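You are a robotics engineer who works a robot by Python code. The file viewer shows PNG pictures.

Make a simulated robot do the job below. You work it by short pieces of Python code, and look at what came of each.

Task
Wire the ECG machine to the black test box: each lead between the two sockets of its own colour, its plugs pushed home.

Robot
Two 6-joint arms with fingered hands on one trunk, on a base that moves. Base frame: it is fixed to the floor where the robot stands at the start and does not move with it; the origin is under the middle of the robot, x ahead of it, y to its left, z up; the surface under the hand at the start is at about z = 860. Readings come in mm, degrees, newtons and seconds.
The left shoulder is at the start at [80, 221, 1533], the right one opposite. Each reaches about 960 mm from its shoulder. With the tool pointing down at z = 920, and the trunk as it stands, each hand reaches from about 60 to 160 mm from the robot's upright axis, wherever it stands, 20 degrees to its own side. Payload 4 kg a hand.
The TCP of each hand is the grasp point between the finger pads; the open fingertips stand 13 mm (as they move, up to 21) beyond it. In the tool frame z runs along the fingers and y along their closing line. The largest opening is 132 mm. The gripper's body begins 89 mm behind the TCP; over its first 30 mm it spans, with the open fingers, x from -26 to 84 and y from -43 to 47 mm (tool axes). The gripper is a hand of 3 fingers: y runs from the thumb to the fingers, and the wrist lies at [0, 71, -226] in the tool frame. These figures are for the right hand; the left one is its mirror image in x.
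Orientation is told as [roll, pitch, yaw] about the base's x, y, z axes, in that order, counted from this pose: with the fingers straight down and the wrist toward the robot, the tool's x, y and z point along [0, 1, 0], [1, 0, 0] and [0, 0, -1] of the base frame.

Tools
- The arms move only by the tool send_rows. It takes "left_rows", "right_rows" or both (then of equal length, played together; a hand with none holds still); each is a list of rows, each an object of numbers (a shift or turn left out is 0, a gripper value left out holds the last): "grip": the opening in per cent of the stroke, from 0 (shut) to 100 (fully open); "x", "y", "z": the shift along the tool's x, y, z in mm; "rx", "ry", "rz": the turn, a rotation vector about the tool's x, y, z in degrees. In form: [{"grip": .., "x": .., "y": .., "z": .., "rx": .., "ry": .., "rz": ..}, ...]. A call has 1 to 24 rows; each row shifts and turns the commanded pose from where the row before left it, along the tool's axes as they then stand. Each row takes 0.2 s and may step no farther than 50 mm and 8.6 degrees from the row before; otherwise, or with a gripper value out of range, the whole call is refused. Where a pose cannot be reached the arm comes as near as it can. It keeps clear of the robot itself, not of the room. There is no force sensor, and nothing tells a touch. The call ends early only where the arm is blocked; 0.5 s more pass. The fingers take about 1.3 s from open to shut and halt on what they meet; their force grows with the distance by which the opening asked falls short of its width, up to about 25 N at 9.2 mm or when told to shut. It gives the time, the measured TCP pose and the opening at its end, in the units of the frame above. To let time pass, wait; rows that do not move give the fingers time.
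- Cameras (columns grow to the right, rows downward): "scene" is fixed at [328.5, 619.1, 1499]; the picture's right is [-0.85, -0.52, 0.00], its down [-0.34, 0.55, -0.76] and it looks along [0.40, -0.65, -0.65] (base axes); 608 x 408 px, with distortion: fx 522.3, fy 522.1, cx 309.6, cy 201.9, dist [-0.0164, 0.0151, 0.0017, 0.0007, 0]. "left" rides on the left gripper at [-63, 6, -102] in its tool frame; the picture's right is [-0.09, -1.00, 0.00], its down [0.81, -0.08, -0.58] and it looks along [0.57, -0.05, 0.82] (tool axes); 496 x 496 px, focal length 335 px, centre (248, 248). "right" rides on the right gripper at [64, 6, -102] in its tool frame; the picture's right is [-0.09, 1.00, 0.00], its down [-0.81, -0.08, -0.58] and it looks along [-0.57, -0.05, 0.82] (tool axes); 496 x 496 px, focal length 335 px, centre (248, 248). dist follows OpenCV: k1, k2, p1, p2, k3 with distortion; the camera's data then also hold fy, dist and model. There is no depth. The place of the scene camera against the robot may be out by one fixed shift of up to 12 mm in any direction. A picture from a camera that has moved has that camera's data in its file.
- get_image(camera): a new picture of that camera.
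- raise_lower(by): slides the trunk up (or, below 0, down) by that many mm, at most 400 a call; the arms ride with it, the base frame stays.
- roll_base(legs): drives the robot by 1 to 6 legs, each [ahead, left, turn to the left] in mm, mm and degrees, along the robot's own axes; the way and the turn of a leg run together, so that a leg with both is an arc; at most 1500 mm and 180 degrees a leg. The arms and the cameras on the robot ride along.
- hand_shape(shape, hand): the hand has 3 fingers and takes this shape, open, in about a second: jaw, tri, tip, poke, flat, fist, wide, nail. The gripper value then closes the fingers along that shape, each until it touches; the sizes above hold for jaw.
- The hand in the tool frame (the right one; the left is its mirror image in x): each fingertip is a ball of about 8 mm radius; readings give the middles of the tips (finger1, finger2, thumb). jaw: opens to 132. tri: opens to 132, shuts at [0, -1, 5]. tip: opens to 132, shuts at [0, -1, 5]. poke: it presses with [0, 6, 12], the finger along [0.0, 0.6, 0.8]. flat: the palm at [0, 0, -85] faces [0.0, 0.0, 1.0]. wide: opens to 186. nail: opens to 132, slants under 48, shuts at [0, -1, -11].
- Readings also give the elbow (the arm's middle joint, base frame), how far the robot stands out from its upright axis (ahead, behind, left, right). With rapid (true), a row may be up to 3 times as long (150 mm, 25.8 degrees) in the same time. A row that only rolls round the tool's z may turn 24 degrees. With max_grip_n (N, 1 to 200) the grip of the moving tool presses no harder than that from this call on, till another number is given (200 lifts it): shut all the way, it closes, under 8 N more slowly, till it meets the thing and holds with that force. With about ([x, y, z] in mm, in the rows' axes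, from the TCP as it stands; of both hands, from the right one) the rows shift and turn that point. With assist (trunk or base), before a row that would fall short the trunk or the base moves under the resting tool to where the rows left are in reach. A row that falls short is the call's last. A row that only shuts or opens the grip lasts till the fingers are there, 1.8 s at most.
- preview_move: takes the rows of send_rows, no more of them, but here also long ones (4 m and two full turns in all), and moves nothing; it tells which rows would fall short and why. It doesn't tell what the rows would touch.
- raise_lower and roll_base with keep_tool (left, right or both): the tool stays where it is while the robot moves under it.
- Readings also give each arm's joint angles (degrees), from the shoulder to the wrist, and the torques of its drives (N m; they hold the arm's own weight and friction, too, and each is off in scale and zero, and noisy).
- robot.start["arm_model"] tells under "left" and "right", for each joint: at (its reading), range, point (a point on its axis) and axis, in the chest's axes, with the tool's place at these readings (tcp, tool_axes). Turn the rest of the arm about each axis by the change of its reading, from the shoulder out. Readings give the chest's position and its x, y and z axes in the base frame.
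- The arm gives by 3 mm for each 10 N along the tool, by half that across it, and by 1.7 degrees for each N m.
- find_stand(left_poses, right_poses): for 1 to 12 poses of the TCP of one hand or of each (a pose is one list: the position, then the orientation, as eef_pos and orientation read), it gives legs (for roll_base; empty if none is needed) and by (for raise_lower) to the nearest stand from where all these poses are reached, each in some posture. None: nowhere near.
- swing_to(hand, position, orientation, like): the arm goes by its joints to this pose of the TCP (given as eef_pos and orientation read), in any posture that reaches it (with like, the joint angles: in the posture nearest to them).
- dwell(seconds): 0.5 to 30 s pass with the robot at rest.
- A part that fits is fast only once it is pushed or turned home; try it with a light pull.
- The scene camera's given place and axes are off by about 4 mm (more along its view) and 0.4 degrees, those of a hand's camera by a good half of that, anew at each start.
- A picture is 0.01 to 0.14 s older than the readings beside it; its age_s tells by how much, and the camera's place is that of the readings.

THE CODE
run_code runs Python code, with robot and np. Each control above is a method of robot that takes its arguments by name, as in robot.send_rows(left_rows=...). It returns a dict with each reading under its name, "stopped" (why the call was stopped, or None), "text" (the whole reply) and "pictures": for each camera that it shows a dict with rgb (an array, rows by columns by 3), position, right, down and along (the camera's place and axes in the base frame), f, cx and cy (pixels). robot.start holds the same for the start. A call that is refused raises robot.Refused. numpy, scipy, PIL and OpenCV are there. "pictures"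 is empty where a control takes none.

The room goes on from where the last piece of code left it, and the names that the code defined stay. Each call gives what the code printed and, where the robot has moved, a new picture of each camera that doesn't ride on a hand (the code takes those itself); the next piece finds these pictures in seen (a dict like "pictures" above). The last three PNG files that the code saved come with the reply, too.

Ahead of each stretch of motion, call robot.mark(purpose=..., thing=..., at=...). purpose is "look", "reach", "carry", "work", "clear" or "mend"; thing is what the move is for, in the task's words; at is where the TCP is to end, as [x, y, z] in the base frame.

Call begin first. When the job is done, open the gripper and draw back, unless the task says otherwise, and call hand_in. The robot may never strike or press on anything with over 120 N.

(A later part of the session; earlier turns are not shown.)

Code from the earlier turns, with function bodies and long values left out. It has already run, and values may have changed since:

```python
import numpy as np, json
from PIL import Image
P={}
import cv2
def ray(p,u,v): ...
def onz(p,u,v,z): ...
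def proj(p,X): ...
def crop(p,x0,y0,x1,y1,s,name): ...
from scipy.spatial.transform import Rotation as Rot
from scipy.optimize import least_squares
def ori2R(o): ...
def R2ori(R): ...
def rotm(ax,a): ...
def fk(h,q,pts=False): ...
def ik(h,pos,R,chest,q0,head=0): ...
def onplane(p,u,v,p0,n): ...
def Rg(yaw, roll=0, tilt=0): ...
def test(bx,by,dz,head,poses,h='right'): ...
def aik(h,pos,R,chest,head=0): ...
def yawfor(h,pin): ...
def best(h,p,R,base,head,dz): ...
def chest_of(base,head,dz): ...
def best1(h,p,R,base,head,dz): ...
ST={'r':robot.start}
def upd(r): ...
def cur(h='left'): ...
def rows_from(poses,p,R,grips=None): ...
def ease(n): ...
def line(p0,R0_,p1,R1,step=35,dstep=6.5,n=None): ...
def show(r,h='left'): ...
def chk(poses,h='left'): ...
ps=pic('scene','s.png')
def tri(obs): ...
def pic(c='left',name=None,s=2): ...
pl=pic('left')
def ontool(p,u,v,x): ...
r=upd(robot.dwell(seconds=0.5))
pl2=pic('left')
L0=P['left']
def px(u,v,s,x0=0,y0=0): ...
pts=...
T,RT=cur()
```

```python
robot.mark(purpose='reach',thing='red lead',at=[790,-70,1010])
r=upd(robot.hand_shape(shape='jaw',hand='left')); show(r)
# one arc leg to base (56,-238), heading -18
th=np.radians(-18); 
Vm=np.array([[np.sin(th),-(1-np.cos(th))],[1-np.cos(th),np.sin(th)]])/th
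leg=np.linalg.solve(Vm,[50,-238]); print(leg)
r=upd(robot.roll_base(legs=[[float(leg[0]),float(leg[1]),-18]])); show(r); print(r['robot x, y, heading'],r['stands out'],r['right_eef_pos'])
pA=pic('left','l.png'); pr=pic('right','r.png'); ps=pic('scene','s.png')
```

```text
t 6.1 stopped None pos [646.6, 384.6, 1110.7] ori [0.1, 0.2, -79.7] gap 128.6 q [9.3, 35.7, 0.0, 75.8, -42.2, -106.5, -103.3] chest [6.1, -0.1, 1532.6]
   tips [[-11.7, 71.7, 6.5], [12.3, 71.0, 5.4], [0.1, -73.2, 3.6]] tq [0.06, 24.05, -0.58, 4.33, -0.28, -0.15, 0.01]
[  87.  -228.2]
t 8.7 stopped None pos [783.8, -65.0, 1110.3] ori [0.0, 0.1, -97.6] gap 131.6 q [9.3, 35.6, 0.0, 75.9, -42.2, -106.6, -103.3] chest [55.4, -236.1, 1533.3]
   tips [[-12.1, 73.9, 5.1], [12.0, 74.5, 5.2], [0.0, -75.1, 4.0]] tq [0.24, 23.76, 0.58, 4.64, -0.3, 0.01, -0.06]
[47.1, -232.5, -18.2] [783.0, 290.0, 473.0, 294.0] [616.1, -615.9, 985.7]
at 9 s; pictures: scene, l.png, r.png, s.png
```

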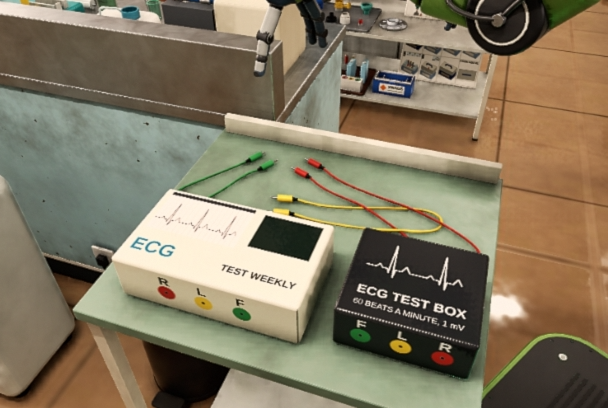

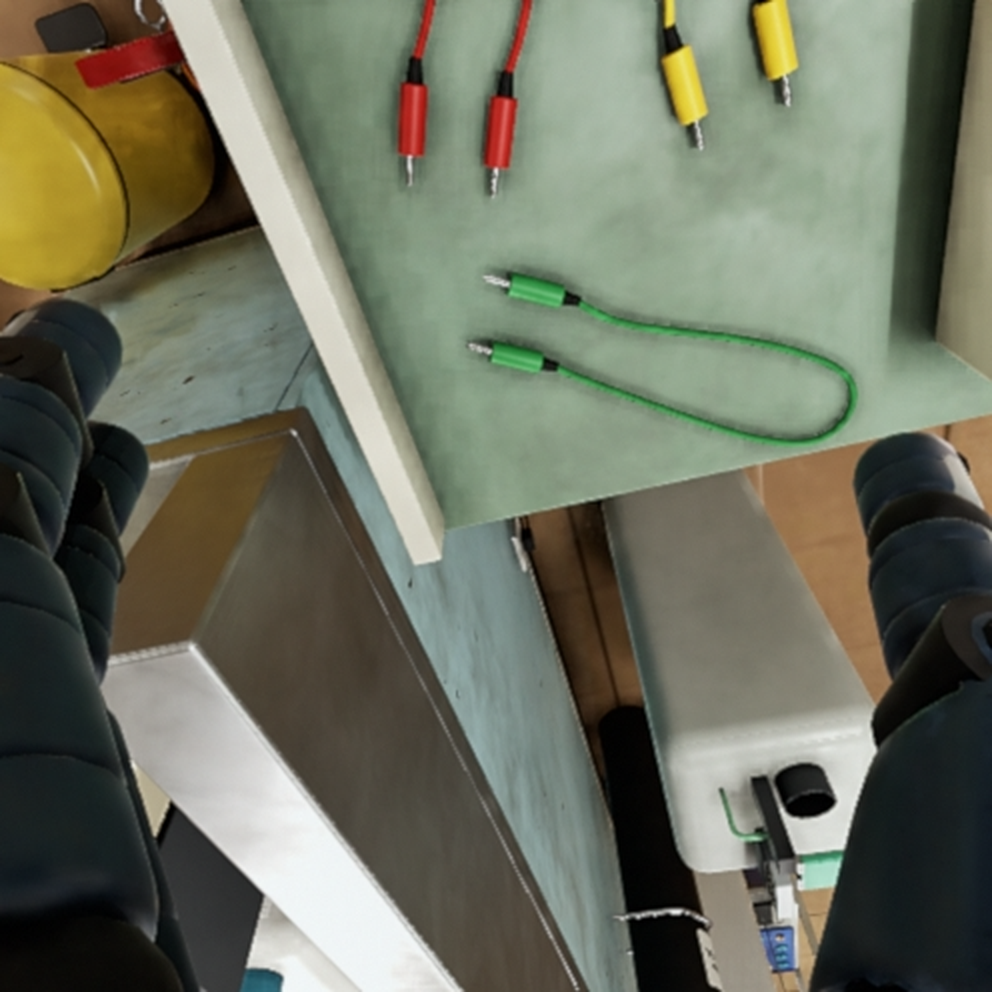

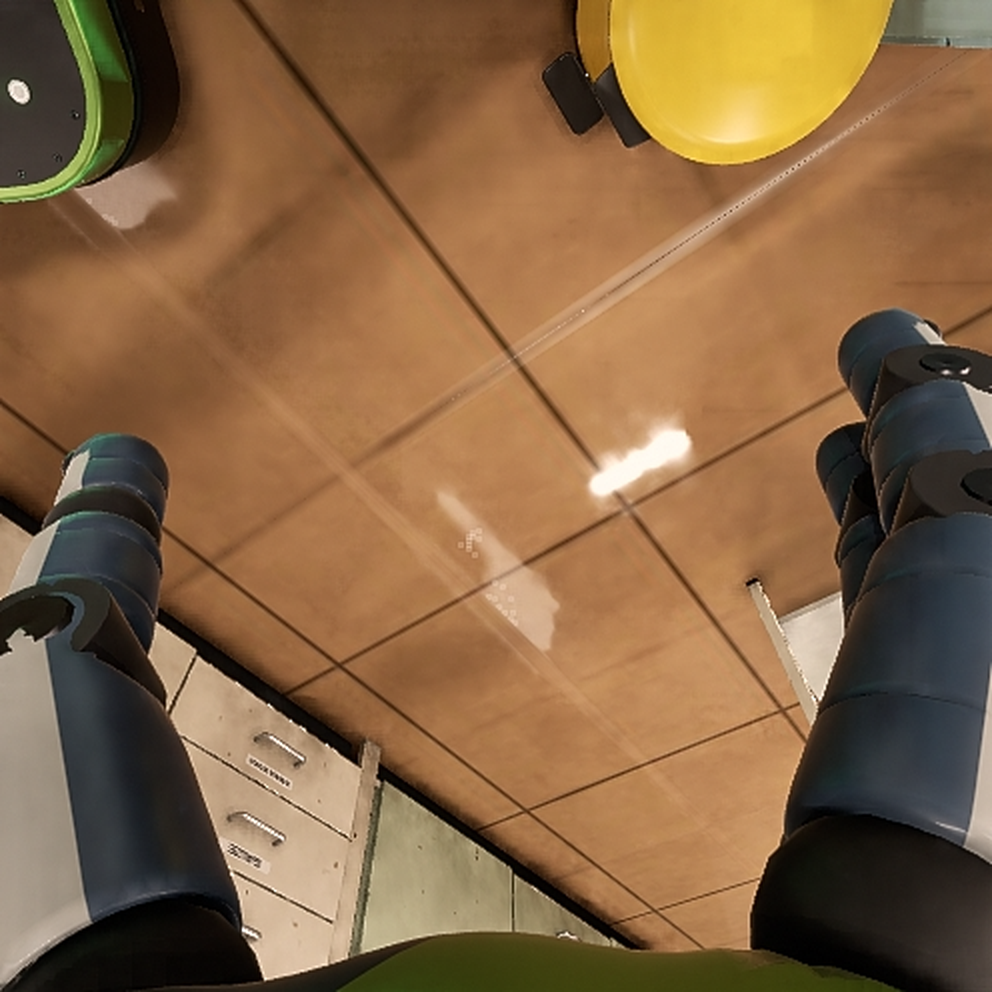

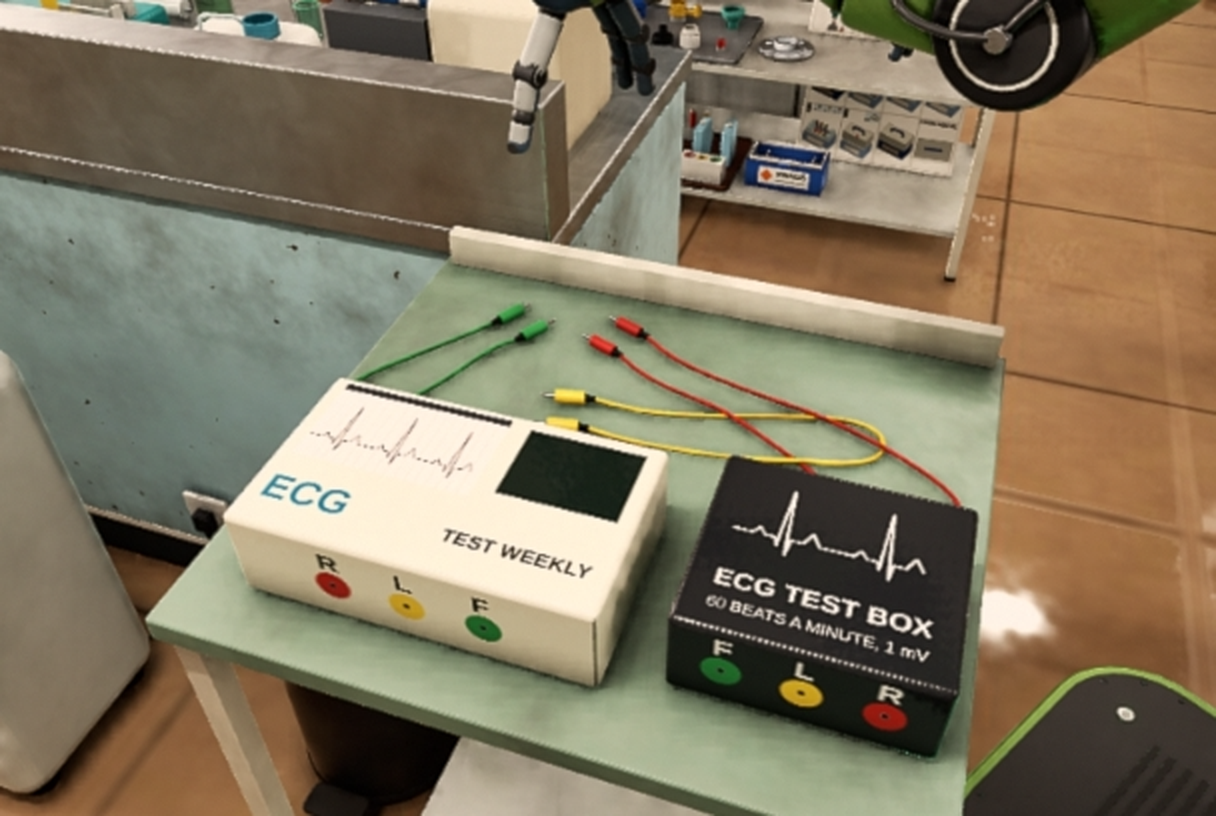

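```python
robot.mark(purpose='reach',thing='red lead',at=[784,-65,1010])
r=upd(robot.raise_lower(by=-100)); show(r); print(r['robot x, y, heading'])
pB=pic('left'); ps=pic('scene')
T,RT=cur(); print('cam in tool',RT.T@(pB['position']-T), pA['R'].T@(pA['position']-pA['tcp']))
Image.fromarray(pB['rgb']).resize((1488,1488),Image.BICUBIC).save('a.png')
crop(pA,170,0,420,200,6,'b.png')
```

```text
t 10.5 stopped None pos [783.5, -66.1, 1012.3] ori [0.0, 0.1, -97.6] gap 131.6 q [9.3, 35.7, 0.0, 75.8, -42.2, -106.6, -103.4] chest [54.9, -235.8, 1432.1]
   tips [[-12.1, 73.9, 5.1], [12.0, 74.5, 5.2], [0.0, -75.1, 4.0]] tq [1.09, 24.2, -0.71, 5.03, -0.29, -0.09, -0.01]
[47.1, -232.3, -18.2]
cam in tool [ -65.6    5.2 -101.9] [ -65.     3.6 -102.6]
at 11 s; pictures: scene, a.png, b.png
```

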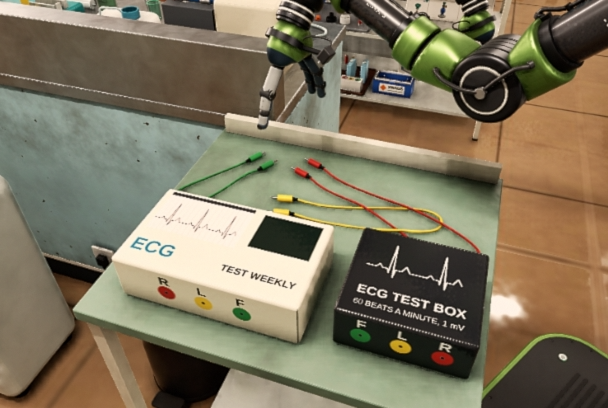

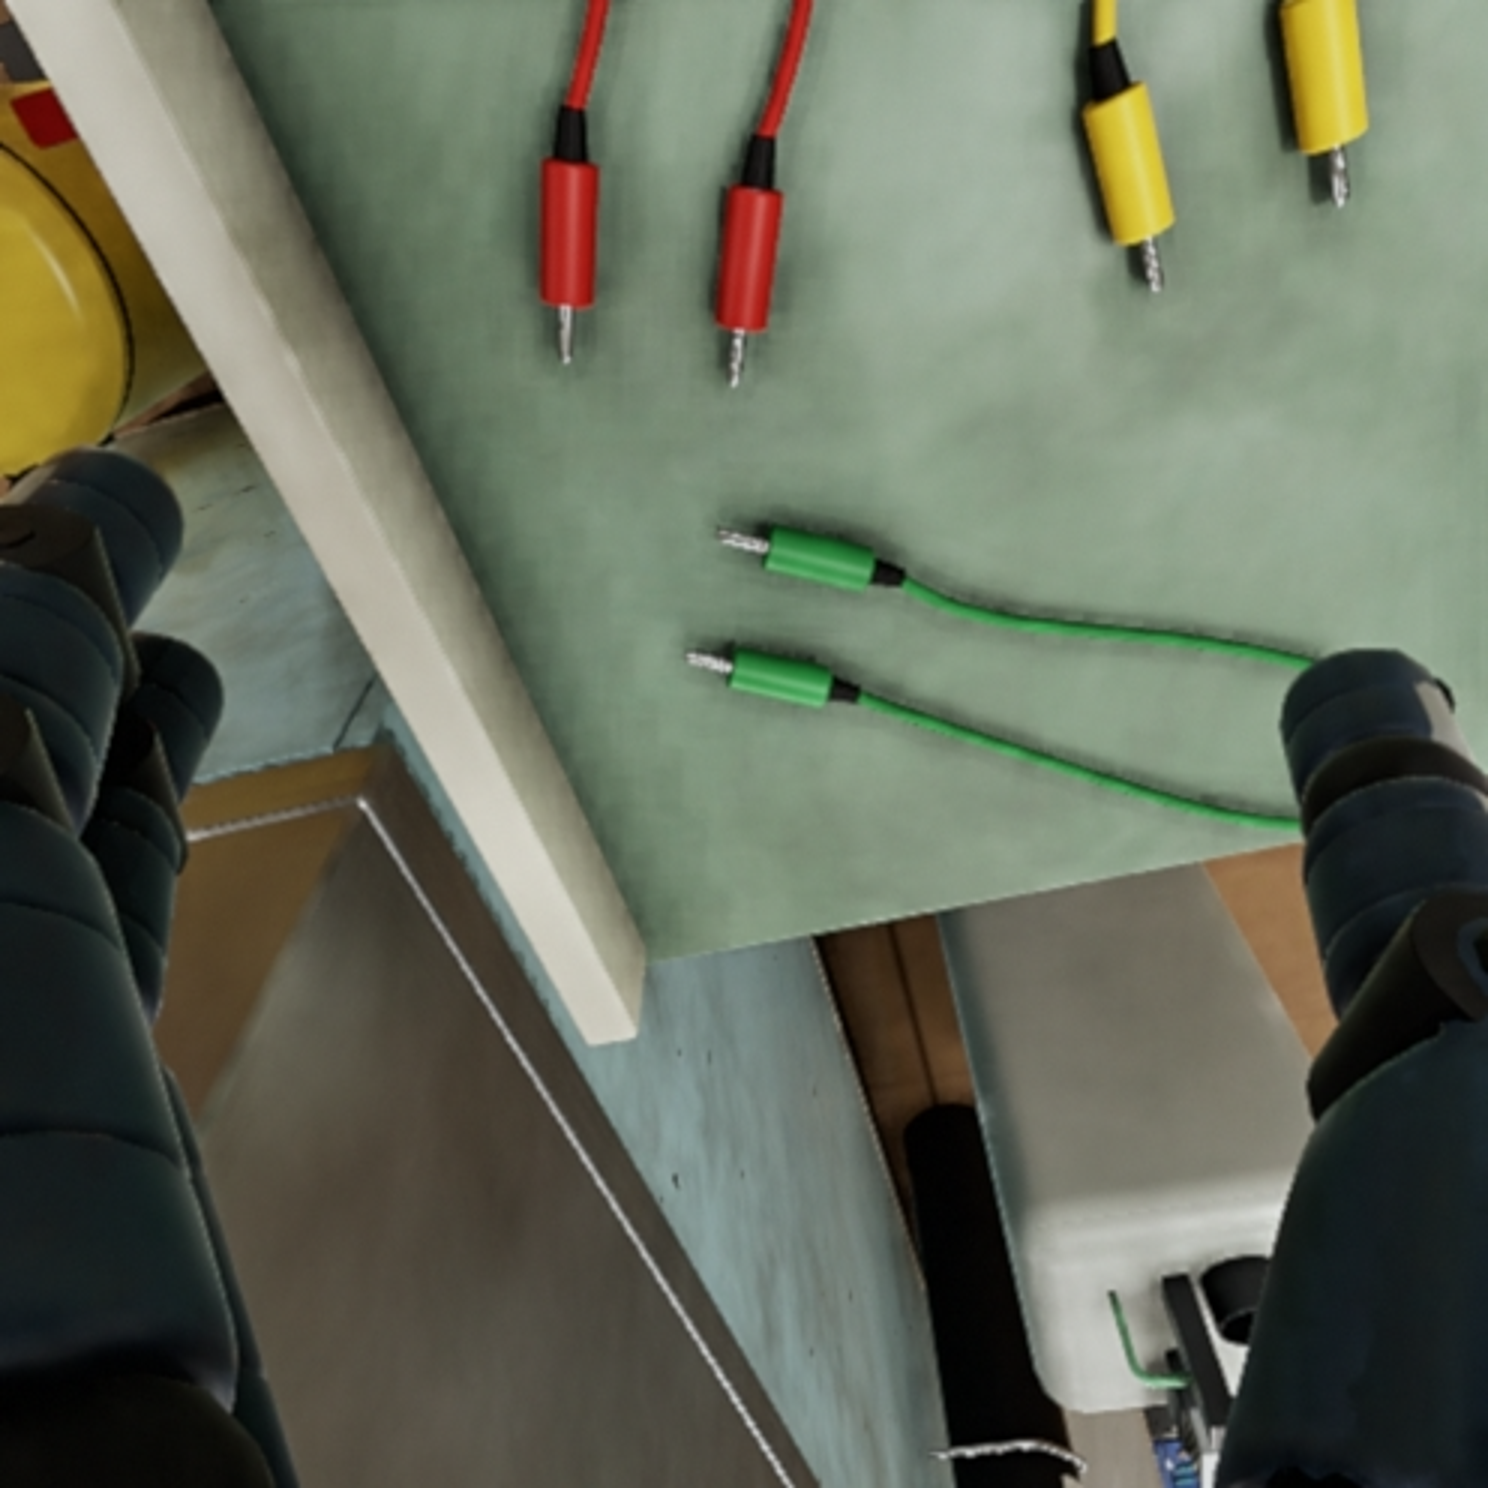

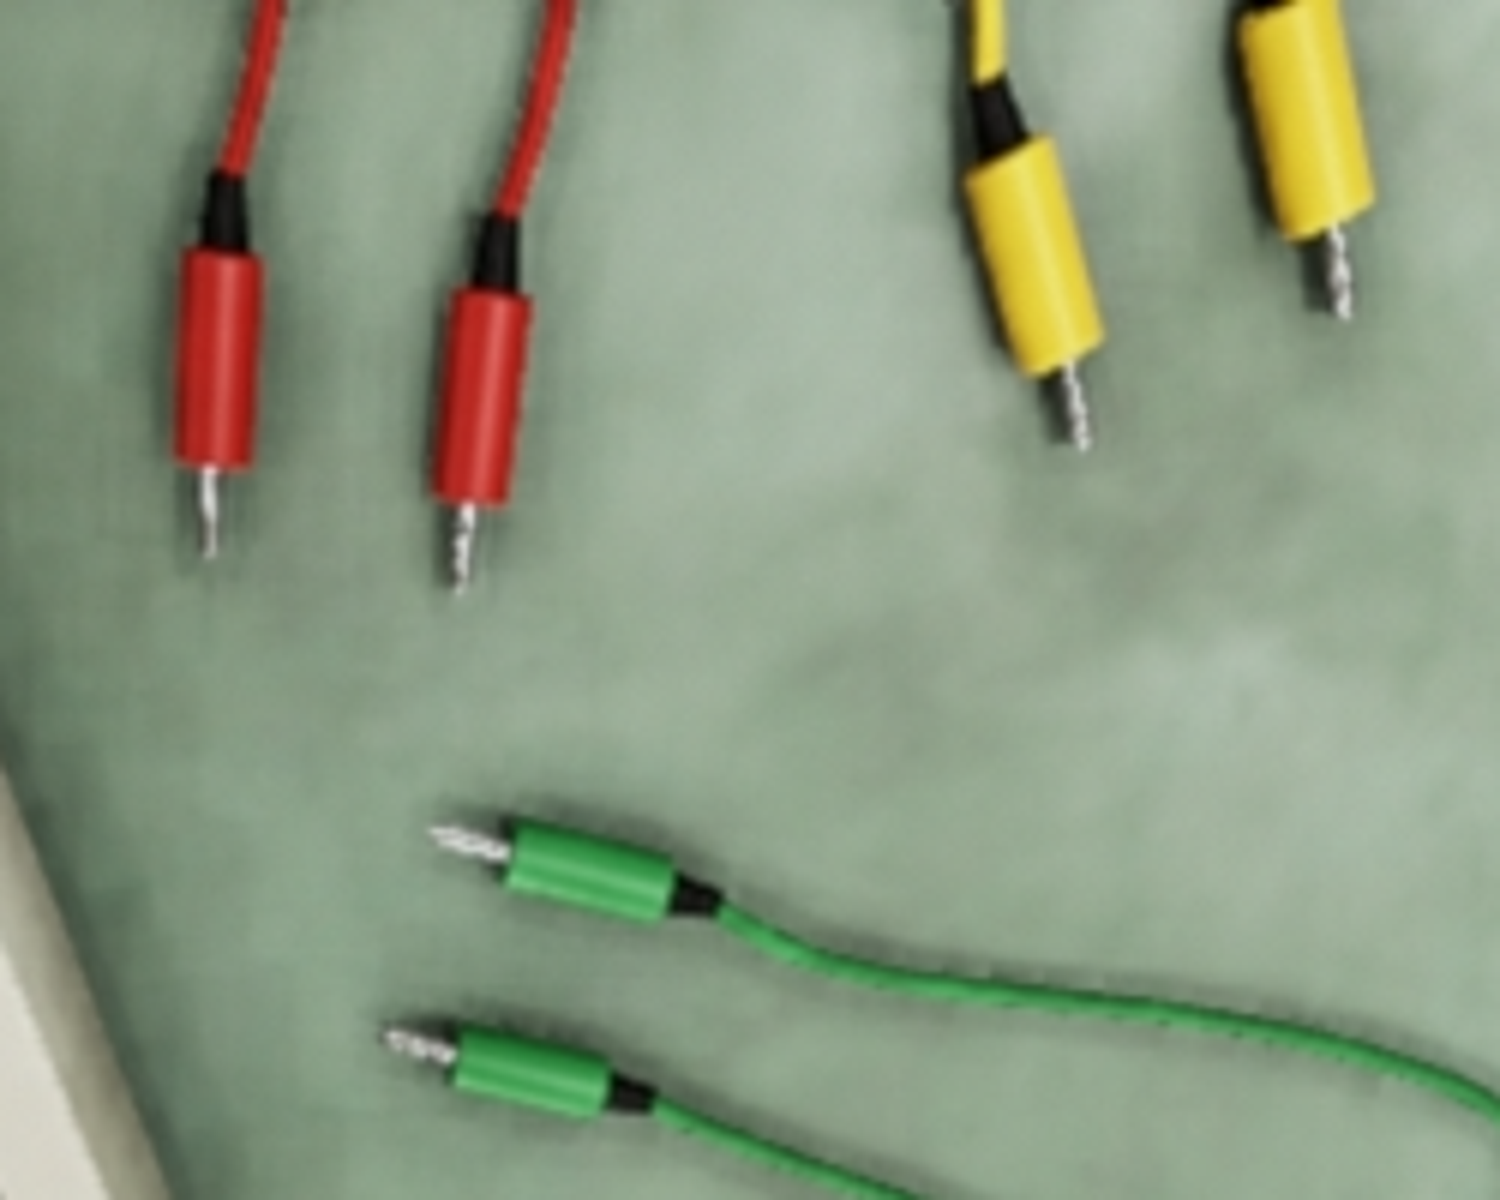

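```python
print(pA['position'],pB['position'])
F=dict(r1tip=((567,362),(209,556)),r1f=((567,305),(213,466)),r1b=((570,162),(224,254)),r1e=((575,107),(229,175)),
 r2tip=((733,386),(458,593)),r2f=((741,328),(469,501)),r2b=((757,189),(492,292)),r2e=((764,137),(503,217)),
 y1tip=((1157,291),(1084,449)),y1f=((1146,236),(1068,360)),y1b=((1115,95),(1010,157)),
 y2tip=((1342,206),(1344,319)),y2f=((1333,145),(1331,222)),
 g1tip=((719,536),(430,831)),g1f=((769,546),(510,853)),g1b=((872,568),(672,890)),g1e=((904,577),(720,903)),
 g2tip=((686,657),(383,1035)),g2f=((733,667),(458,1056)),g2b=((829,687),(606,1091)),g2e=((858,694),(653,1101)))
X3={}
for k,(b,a) in F.items():
    X,e=tri([(pB,*px(*b,3)),(pA,*px(*a,6,170,0))]); X3[k]=X
    print(k,X,e,' on 870:',onz(pB,*px(*b,3),870),onz(pA,*px(*a,6,170,0),870))
print('table corner',tri([(pB,*px(647,962,3)),(pA,*px(445,528,2))]),'rail top',tri([(pB,*px(636,1037,3)),(pA,*px(441,561,2))]))
```

```text
[ 718.9  -60.2 1212.9] [ 717.8  -62.8 1114.2]
r1tip [ 776.8 -103.3  881.3] [1.4, 1.4]  on 870: [ 778.9 -106.4  870. ] [ 779.6 -103.6  870. ]
r1f [ 763.1 -100.   891.1] [1.4, 1.4]  on 870: [ 766.4 -104.6  870. ] [ 767.  -101.5  870. ]
r1b [735.5 -92.3 916.5] [1.2, 1.2]  on 870: [ 738.4 -100.   870. ] [739.4 -96.7 870. ]
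r1e [727.3 -90.1 921. ] [0.9, 0.9]  on 870: [728.7 -97.6 870. ] [729.8 -94.9 870. ]
r2tip [787.5 -66.4 865. ] [1.6, 1.6]  on 870: [785.9 -67.8 870. ] [786.6 -64.7 870. ]
r2f [774.  -63.9 865.7] [1.5, 1.5]  on 870: [773.  -65.4 870. ] [773.4 -62.4 870. ]
r2b [747.8 -59.1 844.1] [1.4, 1.4]  on 870: [745.  -60.7 870. ] [745.7 -57.9 870. ]
r2e [740.  -56.6 805.2] [1.4, 1.4]  on 870: [735.5 -59.  870. ] [736.5 -56.  870. ]
y1tip [774.2  38.7 843.9] [0.2, 0.2]  on 870: [768.9  28.8 870. ] [770.1  31.8 870. ]
y1f [762.   35.6 838.8] [0.6, 0.6]  on 870: [757.5  24.2 870. ] [758.   27.8 870. ]
y1b [733.4  25.2 830.4] [0.3, 0.3]  on 870: [731.   12.9 870. ] [732.2  16.3 870. ]
y2tip [755.9  74.4 853. ] [0.1, 0.1]  on 870: [753.3  65.4 870. ] [754.3  68.  870. ]
y2f [743.8  71.8 846.9] [0.3, 0.3]  on 870: [741.8  60.1 870. ] [741.9  63.5 870. ]
g1tip [823.9 -72.2 870.1] [1.1, 1.1]  on 870: [823.8 -73.2 870. ] [824.  -71.1 870. ]
g1f [831.2 -58.9 860.8] [1.3, 1.3]  on 870: [827.1 -60.4 870. ] [828.3 -57.7 870. ]
g1b [840.9 -30.1 855.9] [1.5, 1.5]  on 870: [834.5 -33.3 870. ] [835.8 -29.9 870. ]
g1e [843.  -21.5 858.1] [1.3, 1.3]  on 870: [837.5 -24.7 870. ] [838.4 -21.6 870. ]
g2tip [859.9 -83.  869.8] [1.5, 1.5]  on 870: [859.6 -84.5 870. ] [860.1 -81.5 870. ]
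g2f [867.1 -70.  864. ] [1.7, 1.7]  on 870: [863.4 -71.5 870. ] [864.7 -68.2 870. ]
g2b [877.  -42.2 860.4] [1.4, 1.4]  on 870: [871.2 -44.3 870. ] [872.6 -41.4 870. ]
g2e [878.8 -33.6 861.9] [1.5, 1.5]  on 870: [873.9 -36.  870. ] [874.9 -32.8 870. ]
table corner (array([ 988.9, -106.6,  864.2]), [1.7, 1.7]) rail top (array([ 988.6, -107.4,  897.6]), [2.1, 2.1])
at 11 s; pictures: none, as the robot has not moved
```

```python
def withpos(p,pos): q=dict(p); q['position']=np.array(pos,float); return q
mid=(pA['position']+pB['position'])/2
a2=withpos(pA,mid+[0,0,50]); b2=withpos(pB,mid-[0,0,50])
for k in ('right','down','along'): print(k,(pA[k]*1000).round(1),(pB[k]*1000).round(1))
for k,(b,a) in F.items():
    X,e=tri([(b2,*px(*b,3)),(a2,*px(*a,6,170,0))]); X3[k]=onz(b2,*px(*b,3),868)
    print(k,X,e,X3[k])
print('table corner',tri([(b2,*px(647,962,3)),(a2,*px(445,528,2))]),'rail top',tri([(b2,*px(636,1037,3)),(a2,*px(441,561,2))]))
for n in ('r1','r2','g1','g2'):
    print(n,[round(float(np.linalg.norm(X3[n+a]-X3[n+b])),1) for a,b in (('tip','f'),('f','b'),('b','e'))], np.degrees(np.arctan2(*(X3[n+'tip']-X3[n+'e'])[1::-1])))
print('dia',np.linalg.norm(onz(b2,*px(718,300,3),868)-onz(b2,*px(770,304,3),868)))
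print('rail base',[onz(b2,*px(u,v,3),862) for u,v in ((213,0),(400,430),(645,950))], [onz(b2,*px(u,v,3),896) for u,v in ((110,0),(330,450),(636,1037))])
```

```text
right [ 40.6 999.2   0.6] [ 40.2 999.2   2.5]
down [815.9 -33.5 577.2] [815.6 -34.2 577.6]
along [ 576.8  -22.9 -816.6] [ 577.2  -21.3 -816.3]
r1tip [ 779.1 -104.9  870.6] [0.0, 0.0] [ 779.7 -105.4  868. ]
r1f [ 765.6 -102.2  876.2] [0.0, 0.0] [ 767.2 -103.6  868. ]
r1b [738.2 -97.2 878.8] [0.1, 0.1] [739.  -98.9 868. ]
r1e [729.3 -96.6 867. ] [0.0, 0.0] [729.3 -96.5 868. ]
r2tip [785.9 -66.2 871.7] [0.2, 0.2] [786.9 -66.5 868. ]
r2f [772.  -63.8 876. ] [0.2, 0.2] [773.8 -64.1 868. ]
r2b [744.6 -59.4 877.5] [0.1, 0.1] [745.7 -59.4 868. ]
r2e [735.9 -57.5 870.7] [0.2, 0.2] [736.2 -57.6 868. ]
y1tip [770.7  32.6 862.9] [0.1, 0.1] [769.7  30.6 868. ]
y1f [759.1  29.  860.3] [0.5, 0.5] [758.3  26.  868. ]
y1b [732.2  17.9 857.5] [0.1, 0.1] [731.7  14.6 868. ]
y2tip [754.2  68.  866.9] [0.1, 0.1] [754.1  67.5 868. ]
y2f [742.5  65.2 862. ] [0.6, 0.6] [742.4  62.1 868. ]
g1tip [822.7 -72.1 873.2] [0.3, 0.3] [824.9 -72.  868. ]
g1f [829.2 -59.  865.9] [0.0, 0.0] [828.3 -59.  868. ]
g1b [837.7 -31.  863.8] [0.3, 0.3] [835.7 -31.8 868. ]
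g1e [839.4 -22.7 866.4] [0.3, 0.3] [838.7 -23.2 868. ]
g2tip [859.8 -83.  870. ] [0.2, 0.2] [860.9 -83.3 868. ]
g2f [866.3 -69.9 865.4] [0.4, 0.4] [864.7 -70.2 868. ]
g2b [874.9 -42.5 864.2] [0.2, 0.2] [872.6 -42.9 868. ]
g2e [876.5 -34.  866.1] [0.3, 0.3] [875.3 -34.5 868. ]
table corner (array([ 990.6, -106.9,  862.3]), [0.4, 0.4]) rail top (array([ 990.6, -107.7,  895.5]), [0.7, 0.7])
r1 [12.6, 28.6, 10.1] -9.980954325271322
r2 [13.3, 28.5, 9.7] -9.94999112201411
g1 [13.4, 28.2, 9.2] -105.7241058617759
g2 [13.6, 28.4, 8.8] -106.4344793893083
dia 11.894501261726722
rail base [array([ 708.5, -167.5,  862. ]), array([ 795.9, -150.6,  862. ]), array([ 984.6, -107.5,  862. ])] [array([ 709.1, -171. ,  896. ]), array([ 789.2, -154.9,  896. ]), array([ 989.9, -108.3,  896. ])]
at 11 s; pictures: none, as the robot has not moved
```

```python
C={'p':np.array([783.0,-65.3,1011.3]),'R':ori2R([0,0.1,-97.6])}
LOG=[]
def run(path,grips=None,**kw):
    out=None
    for i in range(0,len(path),24):
        seg=path[i:i+24]; g=None if grips is None else grips[i:i+24]
        rows=rows_from(seg,C['p'],C['R'],g)
        out=upd(robot.send_rows(left_rows=rows,**kw))
        C['p'],C['R']=np.array(seg[-1][0],float),seg[-1][1]
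        p,R=cur(); e=p-C['p']; er=np.degrees(Rot.from_matrix(R@C['R'].T).as_rotvec())
        LOG.append((C['p'].copy(),C['R'].copy(),p,R))
        show(out); print('   meas-cmd',e,'rot',er.round(2).tolist())
        if out['stopped'] or np.linalg.norm(e)>12: print(out['text']); break
    return out
def goto(p,R=None,grip=None,step=35,dstep=6.5,n=None,**kw):
    R=C['R'] if R is None else R
    path=line(C['p'],C['R'],np.array(p,float),R,step,dstep,n)
    return run(path,None if grip is None else [grip]*len(path),**kw)
CAMS=[]
def hp(name=None,s=3):
    p=pic('left',name,s); p['C']=(C['p'].copy(),C['R'].copy()); p['tips']=np.array(ST['r']['left_fingertips'])
    print('   cam in cmd tool',C['R'].T@(p['position']-C['p'])); CAMS.append(p); return p
pB['C']=(C['p'].copy(),C['R'].copy()); pA['C']=(C['p']+[0,0,100],C['R'].copy())
robot.mark(purpose='reach',thing='red lead, first plug',at=[753,-63,875])
goto([752.8,-63,912],Rg(-100),grip=17,n=7)
pC=hp('a.png'); ps=pic('scene'); crop(ps,220,40,400,220,6,'b.png')
```

```text
t 12.5 stopped None pos [755.0, -63.7, 912.1] ori [-0.1, 0.1, -99.5] gap 27.0 q [9.1, 27.7, 0.0, 72.2, -40.4, -96.9, -97.1] chest [55.0, -235.7, 1432.1]
   tips [[-12.1, 20.1, 4.4], [12.1, 20.2, 3.9], [0.2, -17.5, 2.1]] tq [0.39, 21.59, 0.63, 4.84, -0.39, -0.14, 0.04]
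   meas-cmd [ 2.2 -0.7  0.1] rot [0.12, 0.08, 0.5]
   cam in cmd tool [ -62.2    6.7 -101.3]
at 12 s; pictures: scene, a.png, b.png
```

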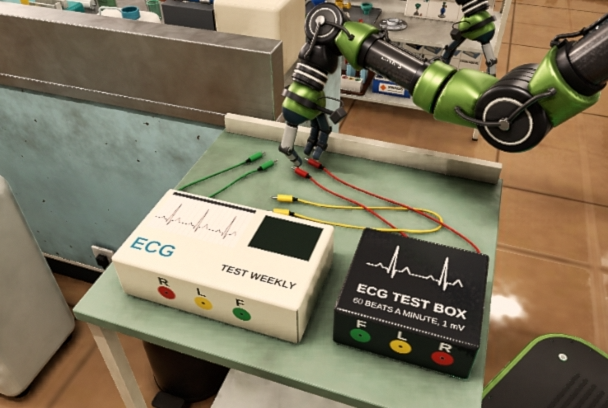

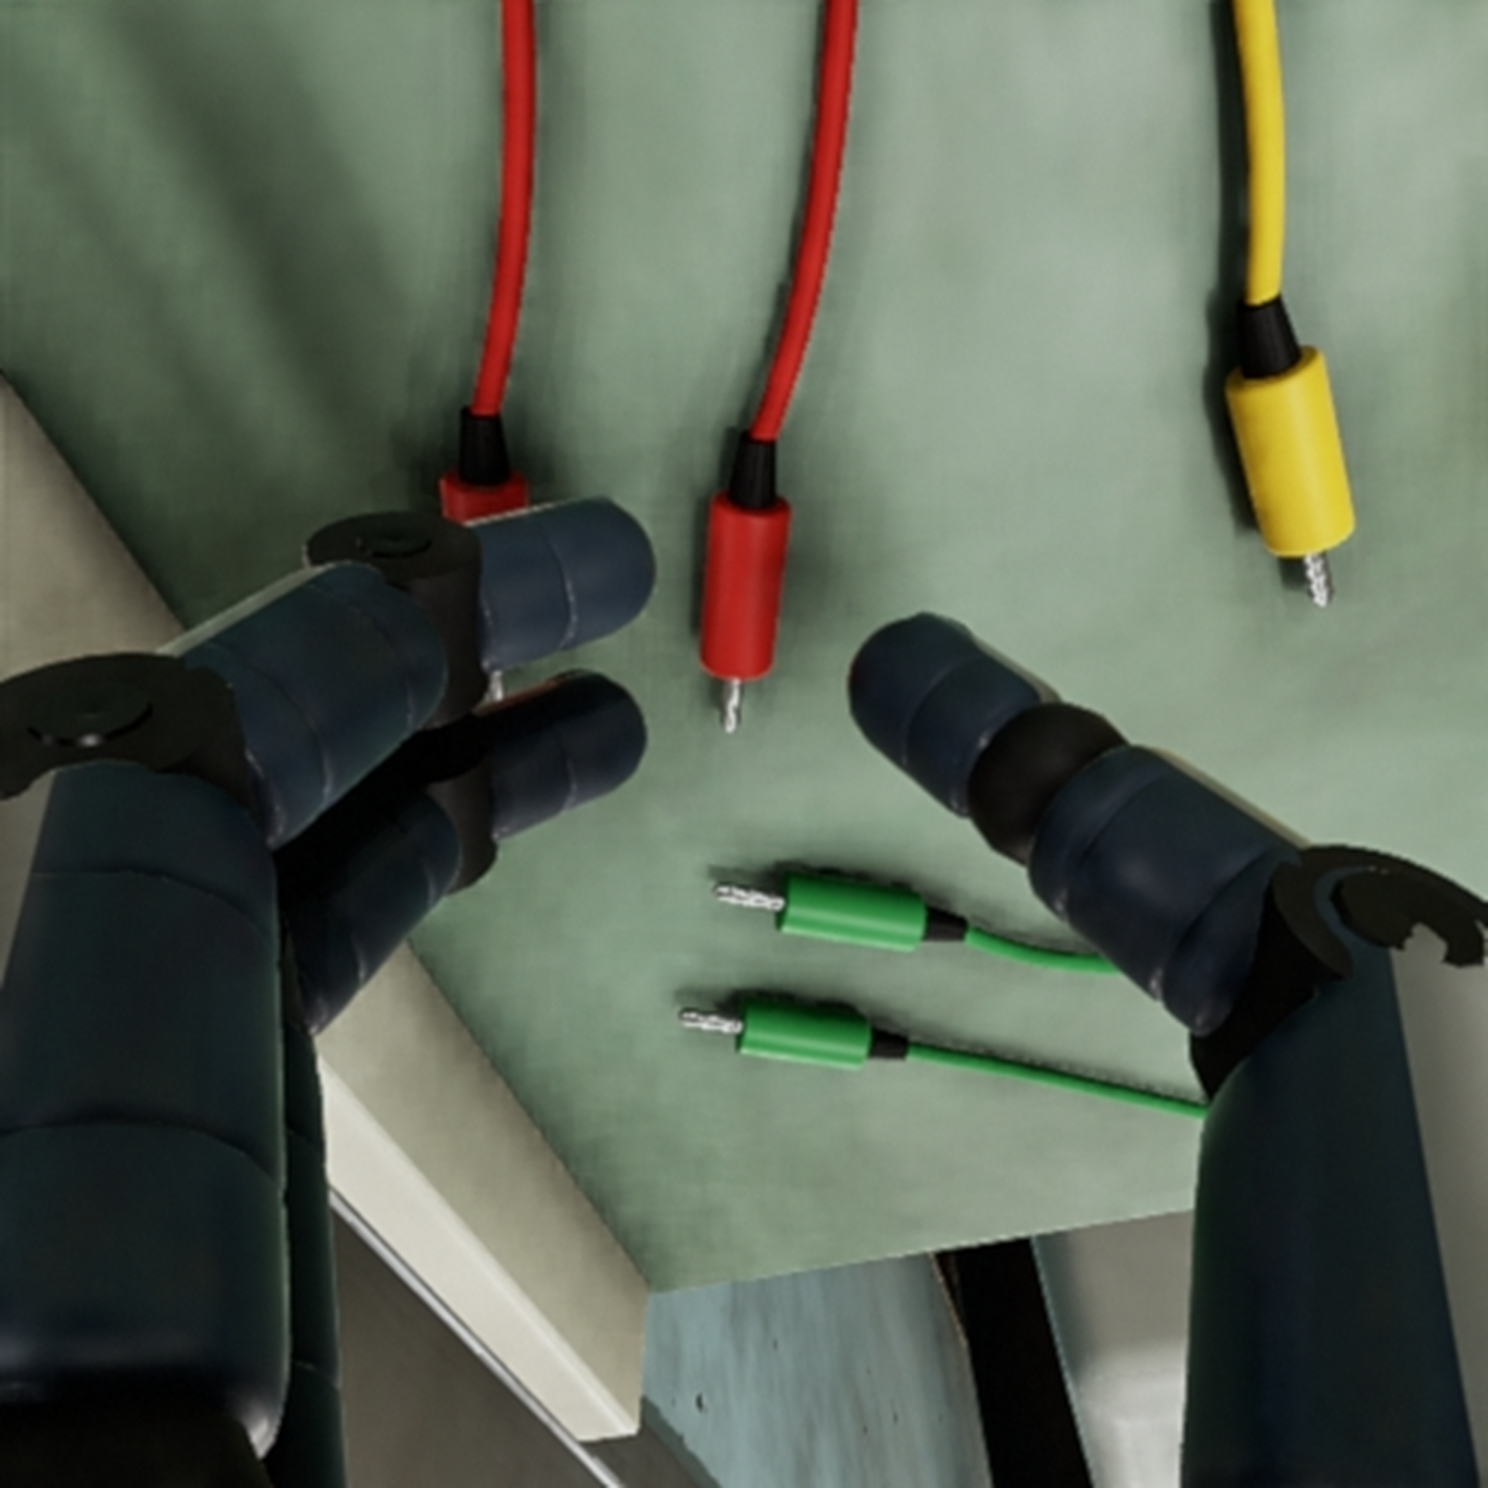

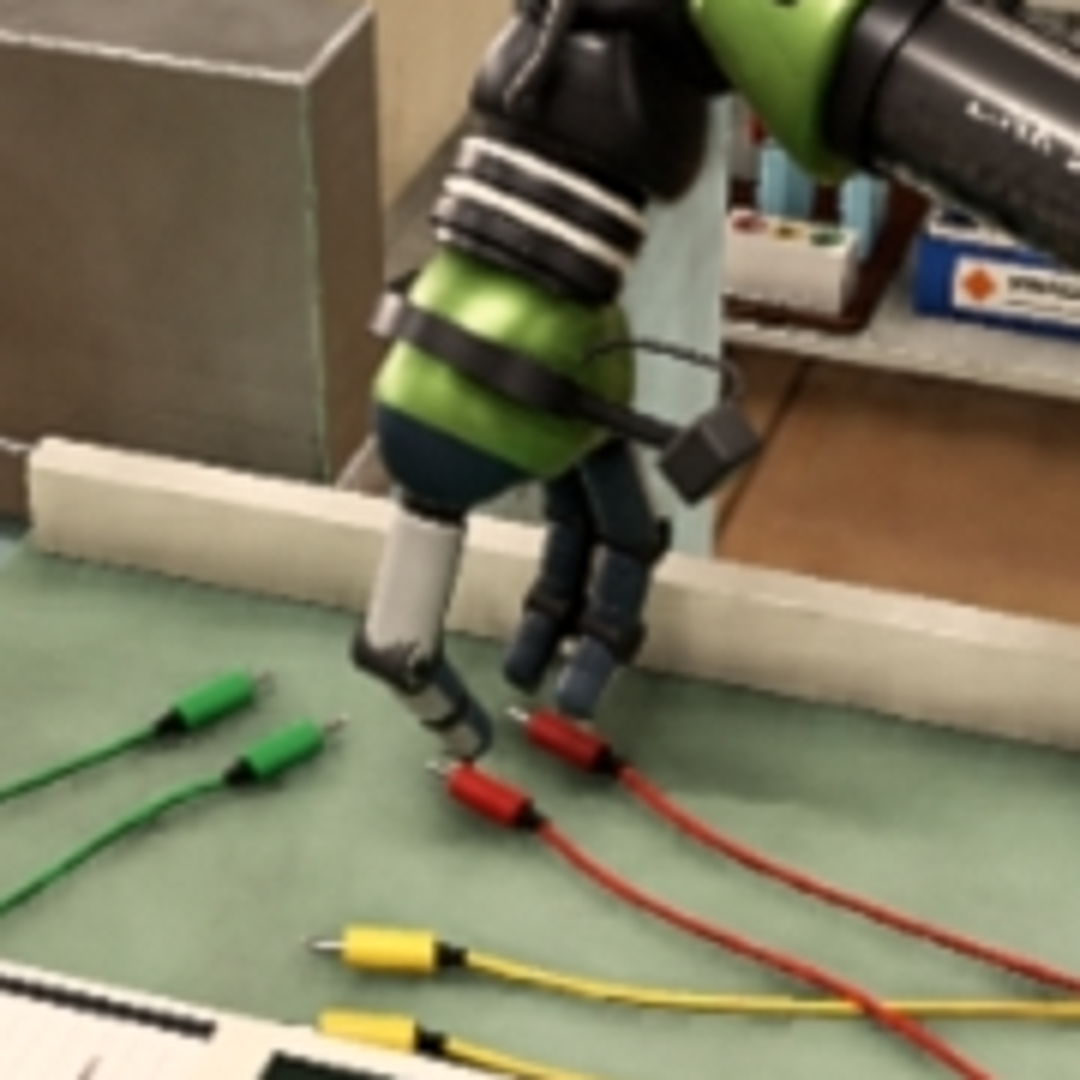

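```python
from PIL import ImageDraw
r=upd(robot.dwell(seconds=0.5)); show(r)
pC=hp()
Rct=np.mean([p['R'].T@np.array([p['right'],p['down'],p['along']]).T for p in (pl2,pA,pB,pC)],0)
u_,_,vt=np.linalg.svd(Rct); Rct=u_@vt; print(np.round(Rct.T,4).tolist())
CT=np.array([-63.,6.5,-102.])
def toolcam(ct=None): return dict(position=CT if ct is None else ct,right=Rct[:,0],down=Rct[:,1],along=Rct[:,2],f=335.,cx=247.5,cy=247.5)
def worldcam(p,R): 
    M=R@Rct; return dict(position=p+R@CT,right=M[:,0],down=M[:,1],along=M[:,2],f=335.,cx=247.5,cy=247.5)
def ballpts(c,rad,cam,n=60):
    d=np.array(c,float)-cam['position']; D=np.linalg.norm(d); d/=D
    a=np.cross(d,[1,0,0.3]); a/=np.linalg.norm(a); b=np.cross(d,a); t=np.linspace(0,2*np.pi,n)
    rr=rad*np.sqrt(1-(rad/D)**2); cc=c-d*rad*rad/D
    return proj(cam,cc+rr*(np.outer(np.cos(t),a)+np.outer(np.sin(t),b)))
def overlay(p,curves,box,s,name,dots=(),gamma=1.0):
    x0,y0,x1,y1=box
    a=(255*(p['rgb']/255.)**gamma).astype(np.uint8)
    im=Image.fromarray(a).crop(box); im=im.resize((im.width*s,im.height*s),Image.BICUBIC); d=ImageDraw.Draw(im)
    f=lambda q:((q[0]-x0+.5)*s-.5,(q[1]-y0+.5)*s-.5)
    for c in curves: d.line([f(q) for q in c],fill=(0,255,255),width=1)
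    for q in dots:
        x,y=f(q); d.line([(x-6,y),(x+6,y)],fill=(255,0,255)); d.line([(x,y-6),(x,y+6)],fill=(255,0,255))
    im.save(name)
tc=toolcam()
overlay(pC,[ballpts(t,8,tc) for t in pC['tips']],(160,130,350,290),8,'a.png',gamma=.7)
```

```text
t 13.0 stopped None pos [754.8, -63.4, 912.2] ori [-0.2, 0.1, -100.1] gap 22.9 q [9.1, 27.6, 0.0, 72.4, -40.4, -96.6, -97.6] chest [55.0, -235.7, 1432.1]
   tips [[-12.6, 17.2, 4.8], [11.8, 17.8, 5.0], [0.1, -18.7, 4.5]] tq [-0.2, 21.53, 0.55, 5.32, -0.28, -0.05, 0.03]
   cam in cmd tool [ -63.5    5.  -102.2]
[[-0.0916, -0.9958, 0.0003], [0.8137, -0.075, -0.5764], [0.574, -0.0526, 0.8172]]
at 13 s; pictures: scene, a.png
```

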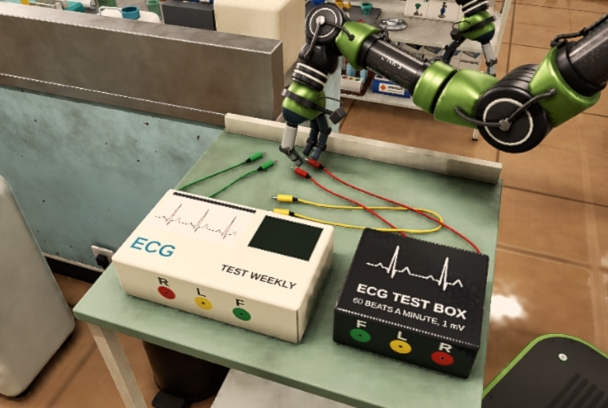

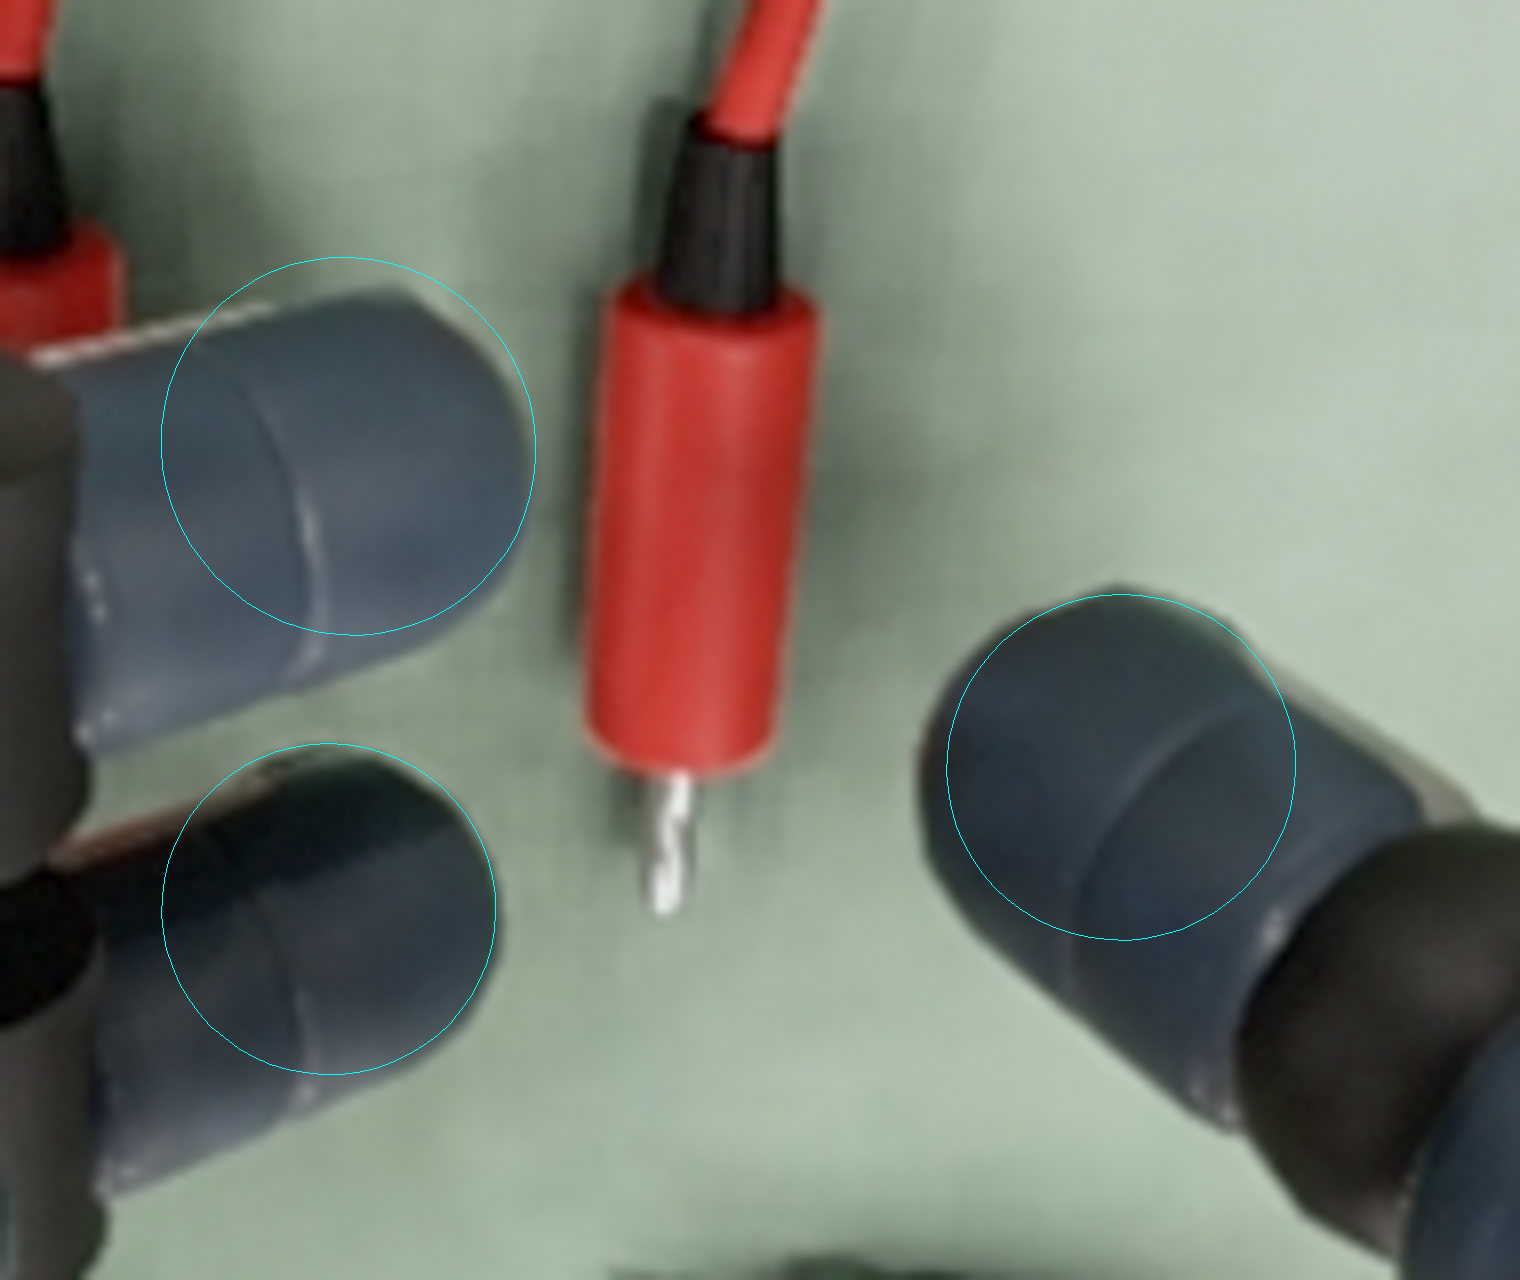

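```python
CT=np.array([-63.5,7.0,-102.])
def wc(p): return worldcam(*p['C'])
wA,wB,wC=wc(pA),wc(pB),wc(pC)
pC0=CAMS[0]
G=dict(r2tip=px(665,913,8,160,130),r2e=px(737,130,8,160,130),g1tip=px(713,889,3),g1e=px(966,929,3),g2tip=px(679,1016,3),g2e=px(908,1048,3),y1tip=px(1322,604,3))
for k,uv in G.items():
    b,a=F[k]
    print(k,tri([(wA,*px(*a,6,170,0)),(wB,*px(*b,3)),(wC,*uv)]),tri([(wB,*px(*b,3)),(wC,*uv)]))
print('corner',tri([(wA,*px(445,528,2)),(wB,*px(647,962,3)),(wC,*px(650,1293,3))]))
def circ(c,ax,rad,n=40):
    a=np.cross(ax,[0.1,0.2,1]); a/=np.linalg.norm(a); b=np.cross(ax,a); t=np.linspace(0,2*np.pi,n)
    return c+rad*(np.outer(np.cos(t),a)+np.outer(np.sin(t),b))
PL=dict(L=28.,r=6.,pin=14.,sr=10.)
def hull(cam,pts):
    q=proj(cam,pts).astype(np.float32); hh=cv2.convexHull(q)[:,0]; return np.vstack([hh,hh[:1]])
def plugcurves(cam,front,ax):
    b=front-ax*PL['L']
    return [hull(cam,np.vstack([circ(front,ax,PL['r']),circ(b,ax,PL['r'])])),hull(cam,np.vstack([circ(front,ax,2),circ(front+ax*(PL['pin']-1),ax,1.8),[front+ax*PL['pin']]])),hull(cam,np.vstack([circ(b,ax,3.6),circ(b-ax*PL['sr'],ax,2.5)])),proj(cam,circ(b,ax,PL['r']))]
def colmap(rgb,col):
    a=rgb.astype(float); R_,G_,B_=a[...,0],a[...,1],a[...,2]; s=a.sum(-1)+30
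    if col=='r': return (R_-np.maximum(G_,B_))/s
    if col=='y': return (np.minimum(R_,G_)-B_)/s
    return (G_-np.maximum(R_,B_))/s
def colabs(rgb,col):
    a=rgb.astype(float); R_,G_,B_=a[...,0],a[...,1],a[...,2]
    if col=='r': return R_-(G_+B_)/2
    if col=='y': return np.minimum(R_,G_)-B_
    return G_-(R_+B_)/2
def contour_near(p,col,uv,frac=.5,up=4,rad=70):
    m=cv2.GaussianBlur(colabs(p['rgb'],col),(0,0),.5)
    M=cv2.resize(m,None,fx=up,fy=up,interpolation=cv2.INTER_CUBIC)
    u,v=int(uv[0]),int(uv[1]); val=np.median(m[v-3:v+4,u-3:u+4])
    bw=(M>val*frac).astype(np.uint8); n,lab=cv2.connectedComponents(bw); l=lab[int((uv[1]+.5)*up),int((uv[0]+.5)*up)]
    cs,_=cv2.findContours((lab==l).astype(np.uint8),cv2.RETR_EXTERNAL,cv2.CHAIN_APPROX_NONE)
    c=max(cs,key=len)[:,0].astype(float); return (c+.5)/up-.5
def sd(poly,pts):
    a=poly[:-1];b=poly[1:];d=b-a; t=np.clip(((pts[:,None]-a)*d).sum(-1)/((d*d).sum(-1)+1e-12),0,1)
    dist=np.linalg.norm(pts[:,None]-(a+t[...,None]*d),axis=-1).min(1)
    ins=np.array([cv2.pointPolygonTest(poly.astype(np.float32),(float(x),float(y)),False) for x,y in pts])
    return -dist*np.where(ins>=0,1,-1)
def axof(yaw,pit=0): y,p_=np.radians([yaw,pit]); return np.array([np.cos(y)*np.cos(p_),np.sin(y)*np.cos(p_),np.sin(p_)])
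def fit_table_plug(p,col,uv,yaw,z=None,cam=None):
    cam=cam or wc(p); c=contour_near(p,col,uv)[::4]
    c0=onz(cam,*uv,868 if z is None else z)
    def f(x):
        ax=axof(x[2]); fr=np.array([x[0],x[1],x[3] if z is None else z])+ax*14
        return sd(plugcurves(cam,fr,ax)[0].astype(float),c)
    s=least_squares(f,[c0[0],c0[1],yaw,868],loss='cauchy',f_scale=.4,diff_step=None,x_scale=1,jac=lambda x:np.array([(f(x+e*.05)-f(x-e*.05))/.1 for e in np.eye(4)]).T)
    x=s.x; return np.array([x[0],x[1],x[3] if z is None else z]),x[2],np.median(abs(s.fun))
for zz in (None,868):
    print(zz,'C',fit_table_plug(pC,'r',px(700,520,8,160,130),-10,zz),'B',fit_table_plug(pB,'r',px(749,260,3),-10,zz))
c,yw,_=fit_table_plug(pC,'r',px(700,520,8,160,130),-10,868)
overlay(pC,plugcurves(wC,c+axof(yw)*14,axof(yw)),(200,130,300,260),10,'a.png',gamma=.7)
```

```text
r2tip (array([786.6, -68.7, 871.6]), [0.9, 0.2, 0.8]) (array([786.5, -69.2, 871.8]), [0.3, 0.3])
r2e (array([736.7, -60.1, 870.4]), [1.0, 0.0, 1.0]) (array([736.6, -60.6, 870.4]), [0.5, 0.5])
g1tip (array([824.4, -74.9, 870.3]), [0.7, 0.6, 1.2]) (array([824.6, -75.2, 869.9]), [0.9, 0.9])
g1e (array([838.5, -25.8, 870.7]), [1.1, 0.5, 0.8]) (array([837.4, -26.5, 872. ]), [0.3, 0.3])
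g2tip (array([859.9, -85.6, 871.2]), [1.2, 0.2, 1.4]) (array([859.3, -86.1, 871.7]), [0.8, 0.8])
g2e (array([874.9, -36.9, 870.7]), [1.2, 0.6, 0.8]) (array([873.3, -37.7, 872.2]), [0.2, 0.2])
y1tip (array([770.8,  28.3, 868.8]), [1.0, 0.6, 0.8]) (array([770. ,  26.7, 871.1]), [0.3, 0.3])
corner (array([ 988.3, -109.4,  865.6]), [1.7, 0.6, 1.9])
None C (array([762.6, -65.5, 865.4]), np.float64(-9.20554942691684), np.float64(0.17729068944617946)) B (array([761.7, -64.3, 859.4]), np.float64(-9.356360601877858), np.float64(0.0975048402408461))
868 C (array([760.9, -65.3, 868. ]), np.float64(-9.262046942040984), np.float64(0.1455548479485705)) B (array([760.6, -64.4, 868. ]), np.float64(-9.522815990778605), np.float64(0.3358986223229412))
at 13 s; pictures: a.png
```

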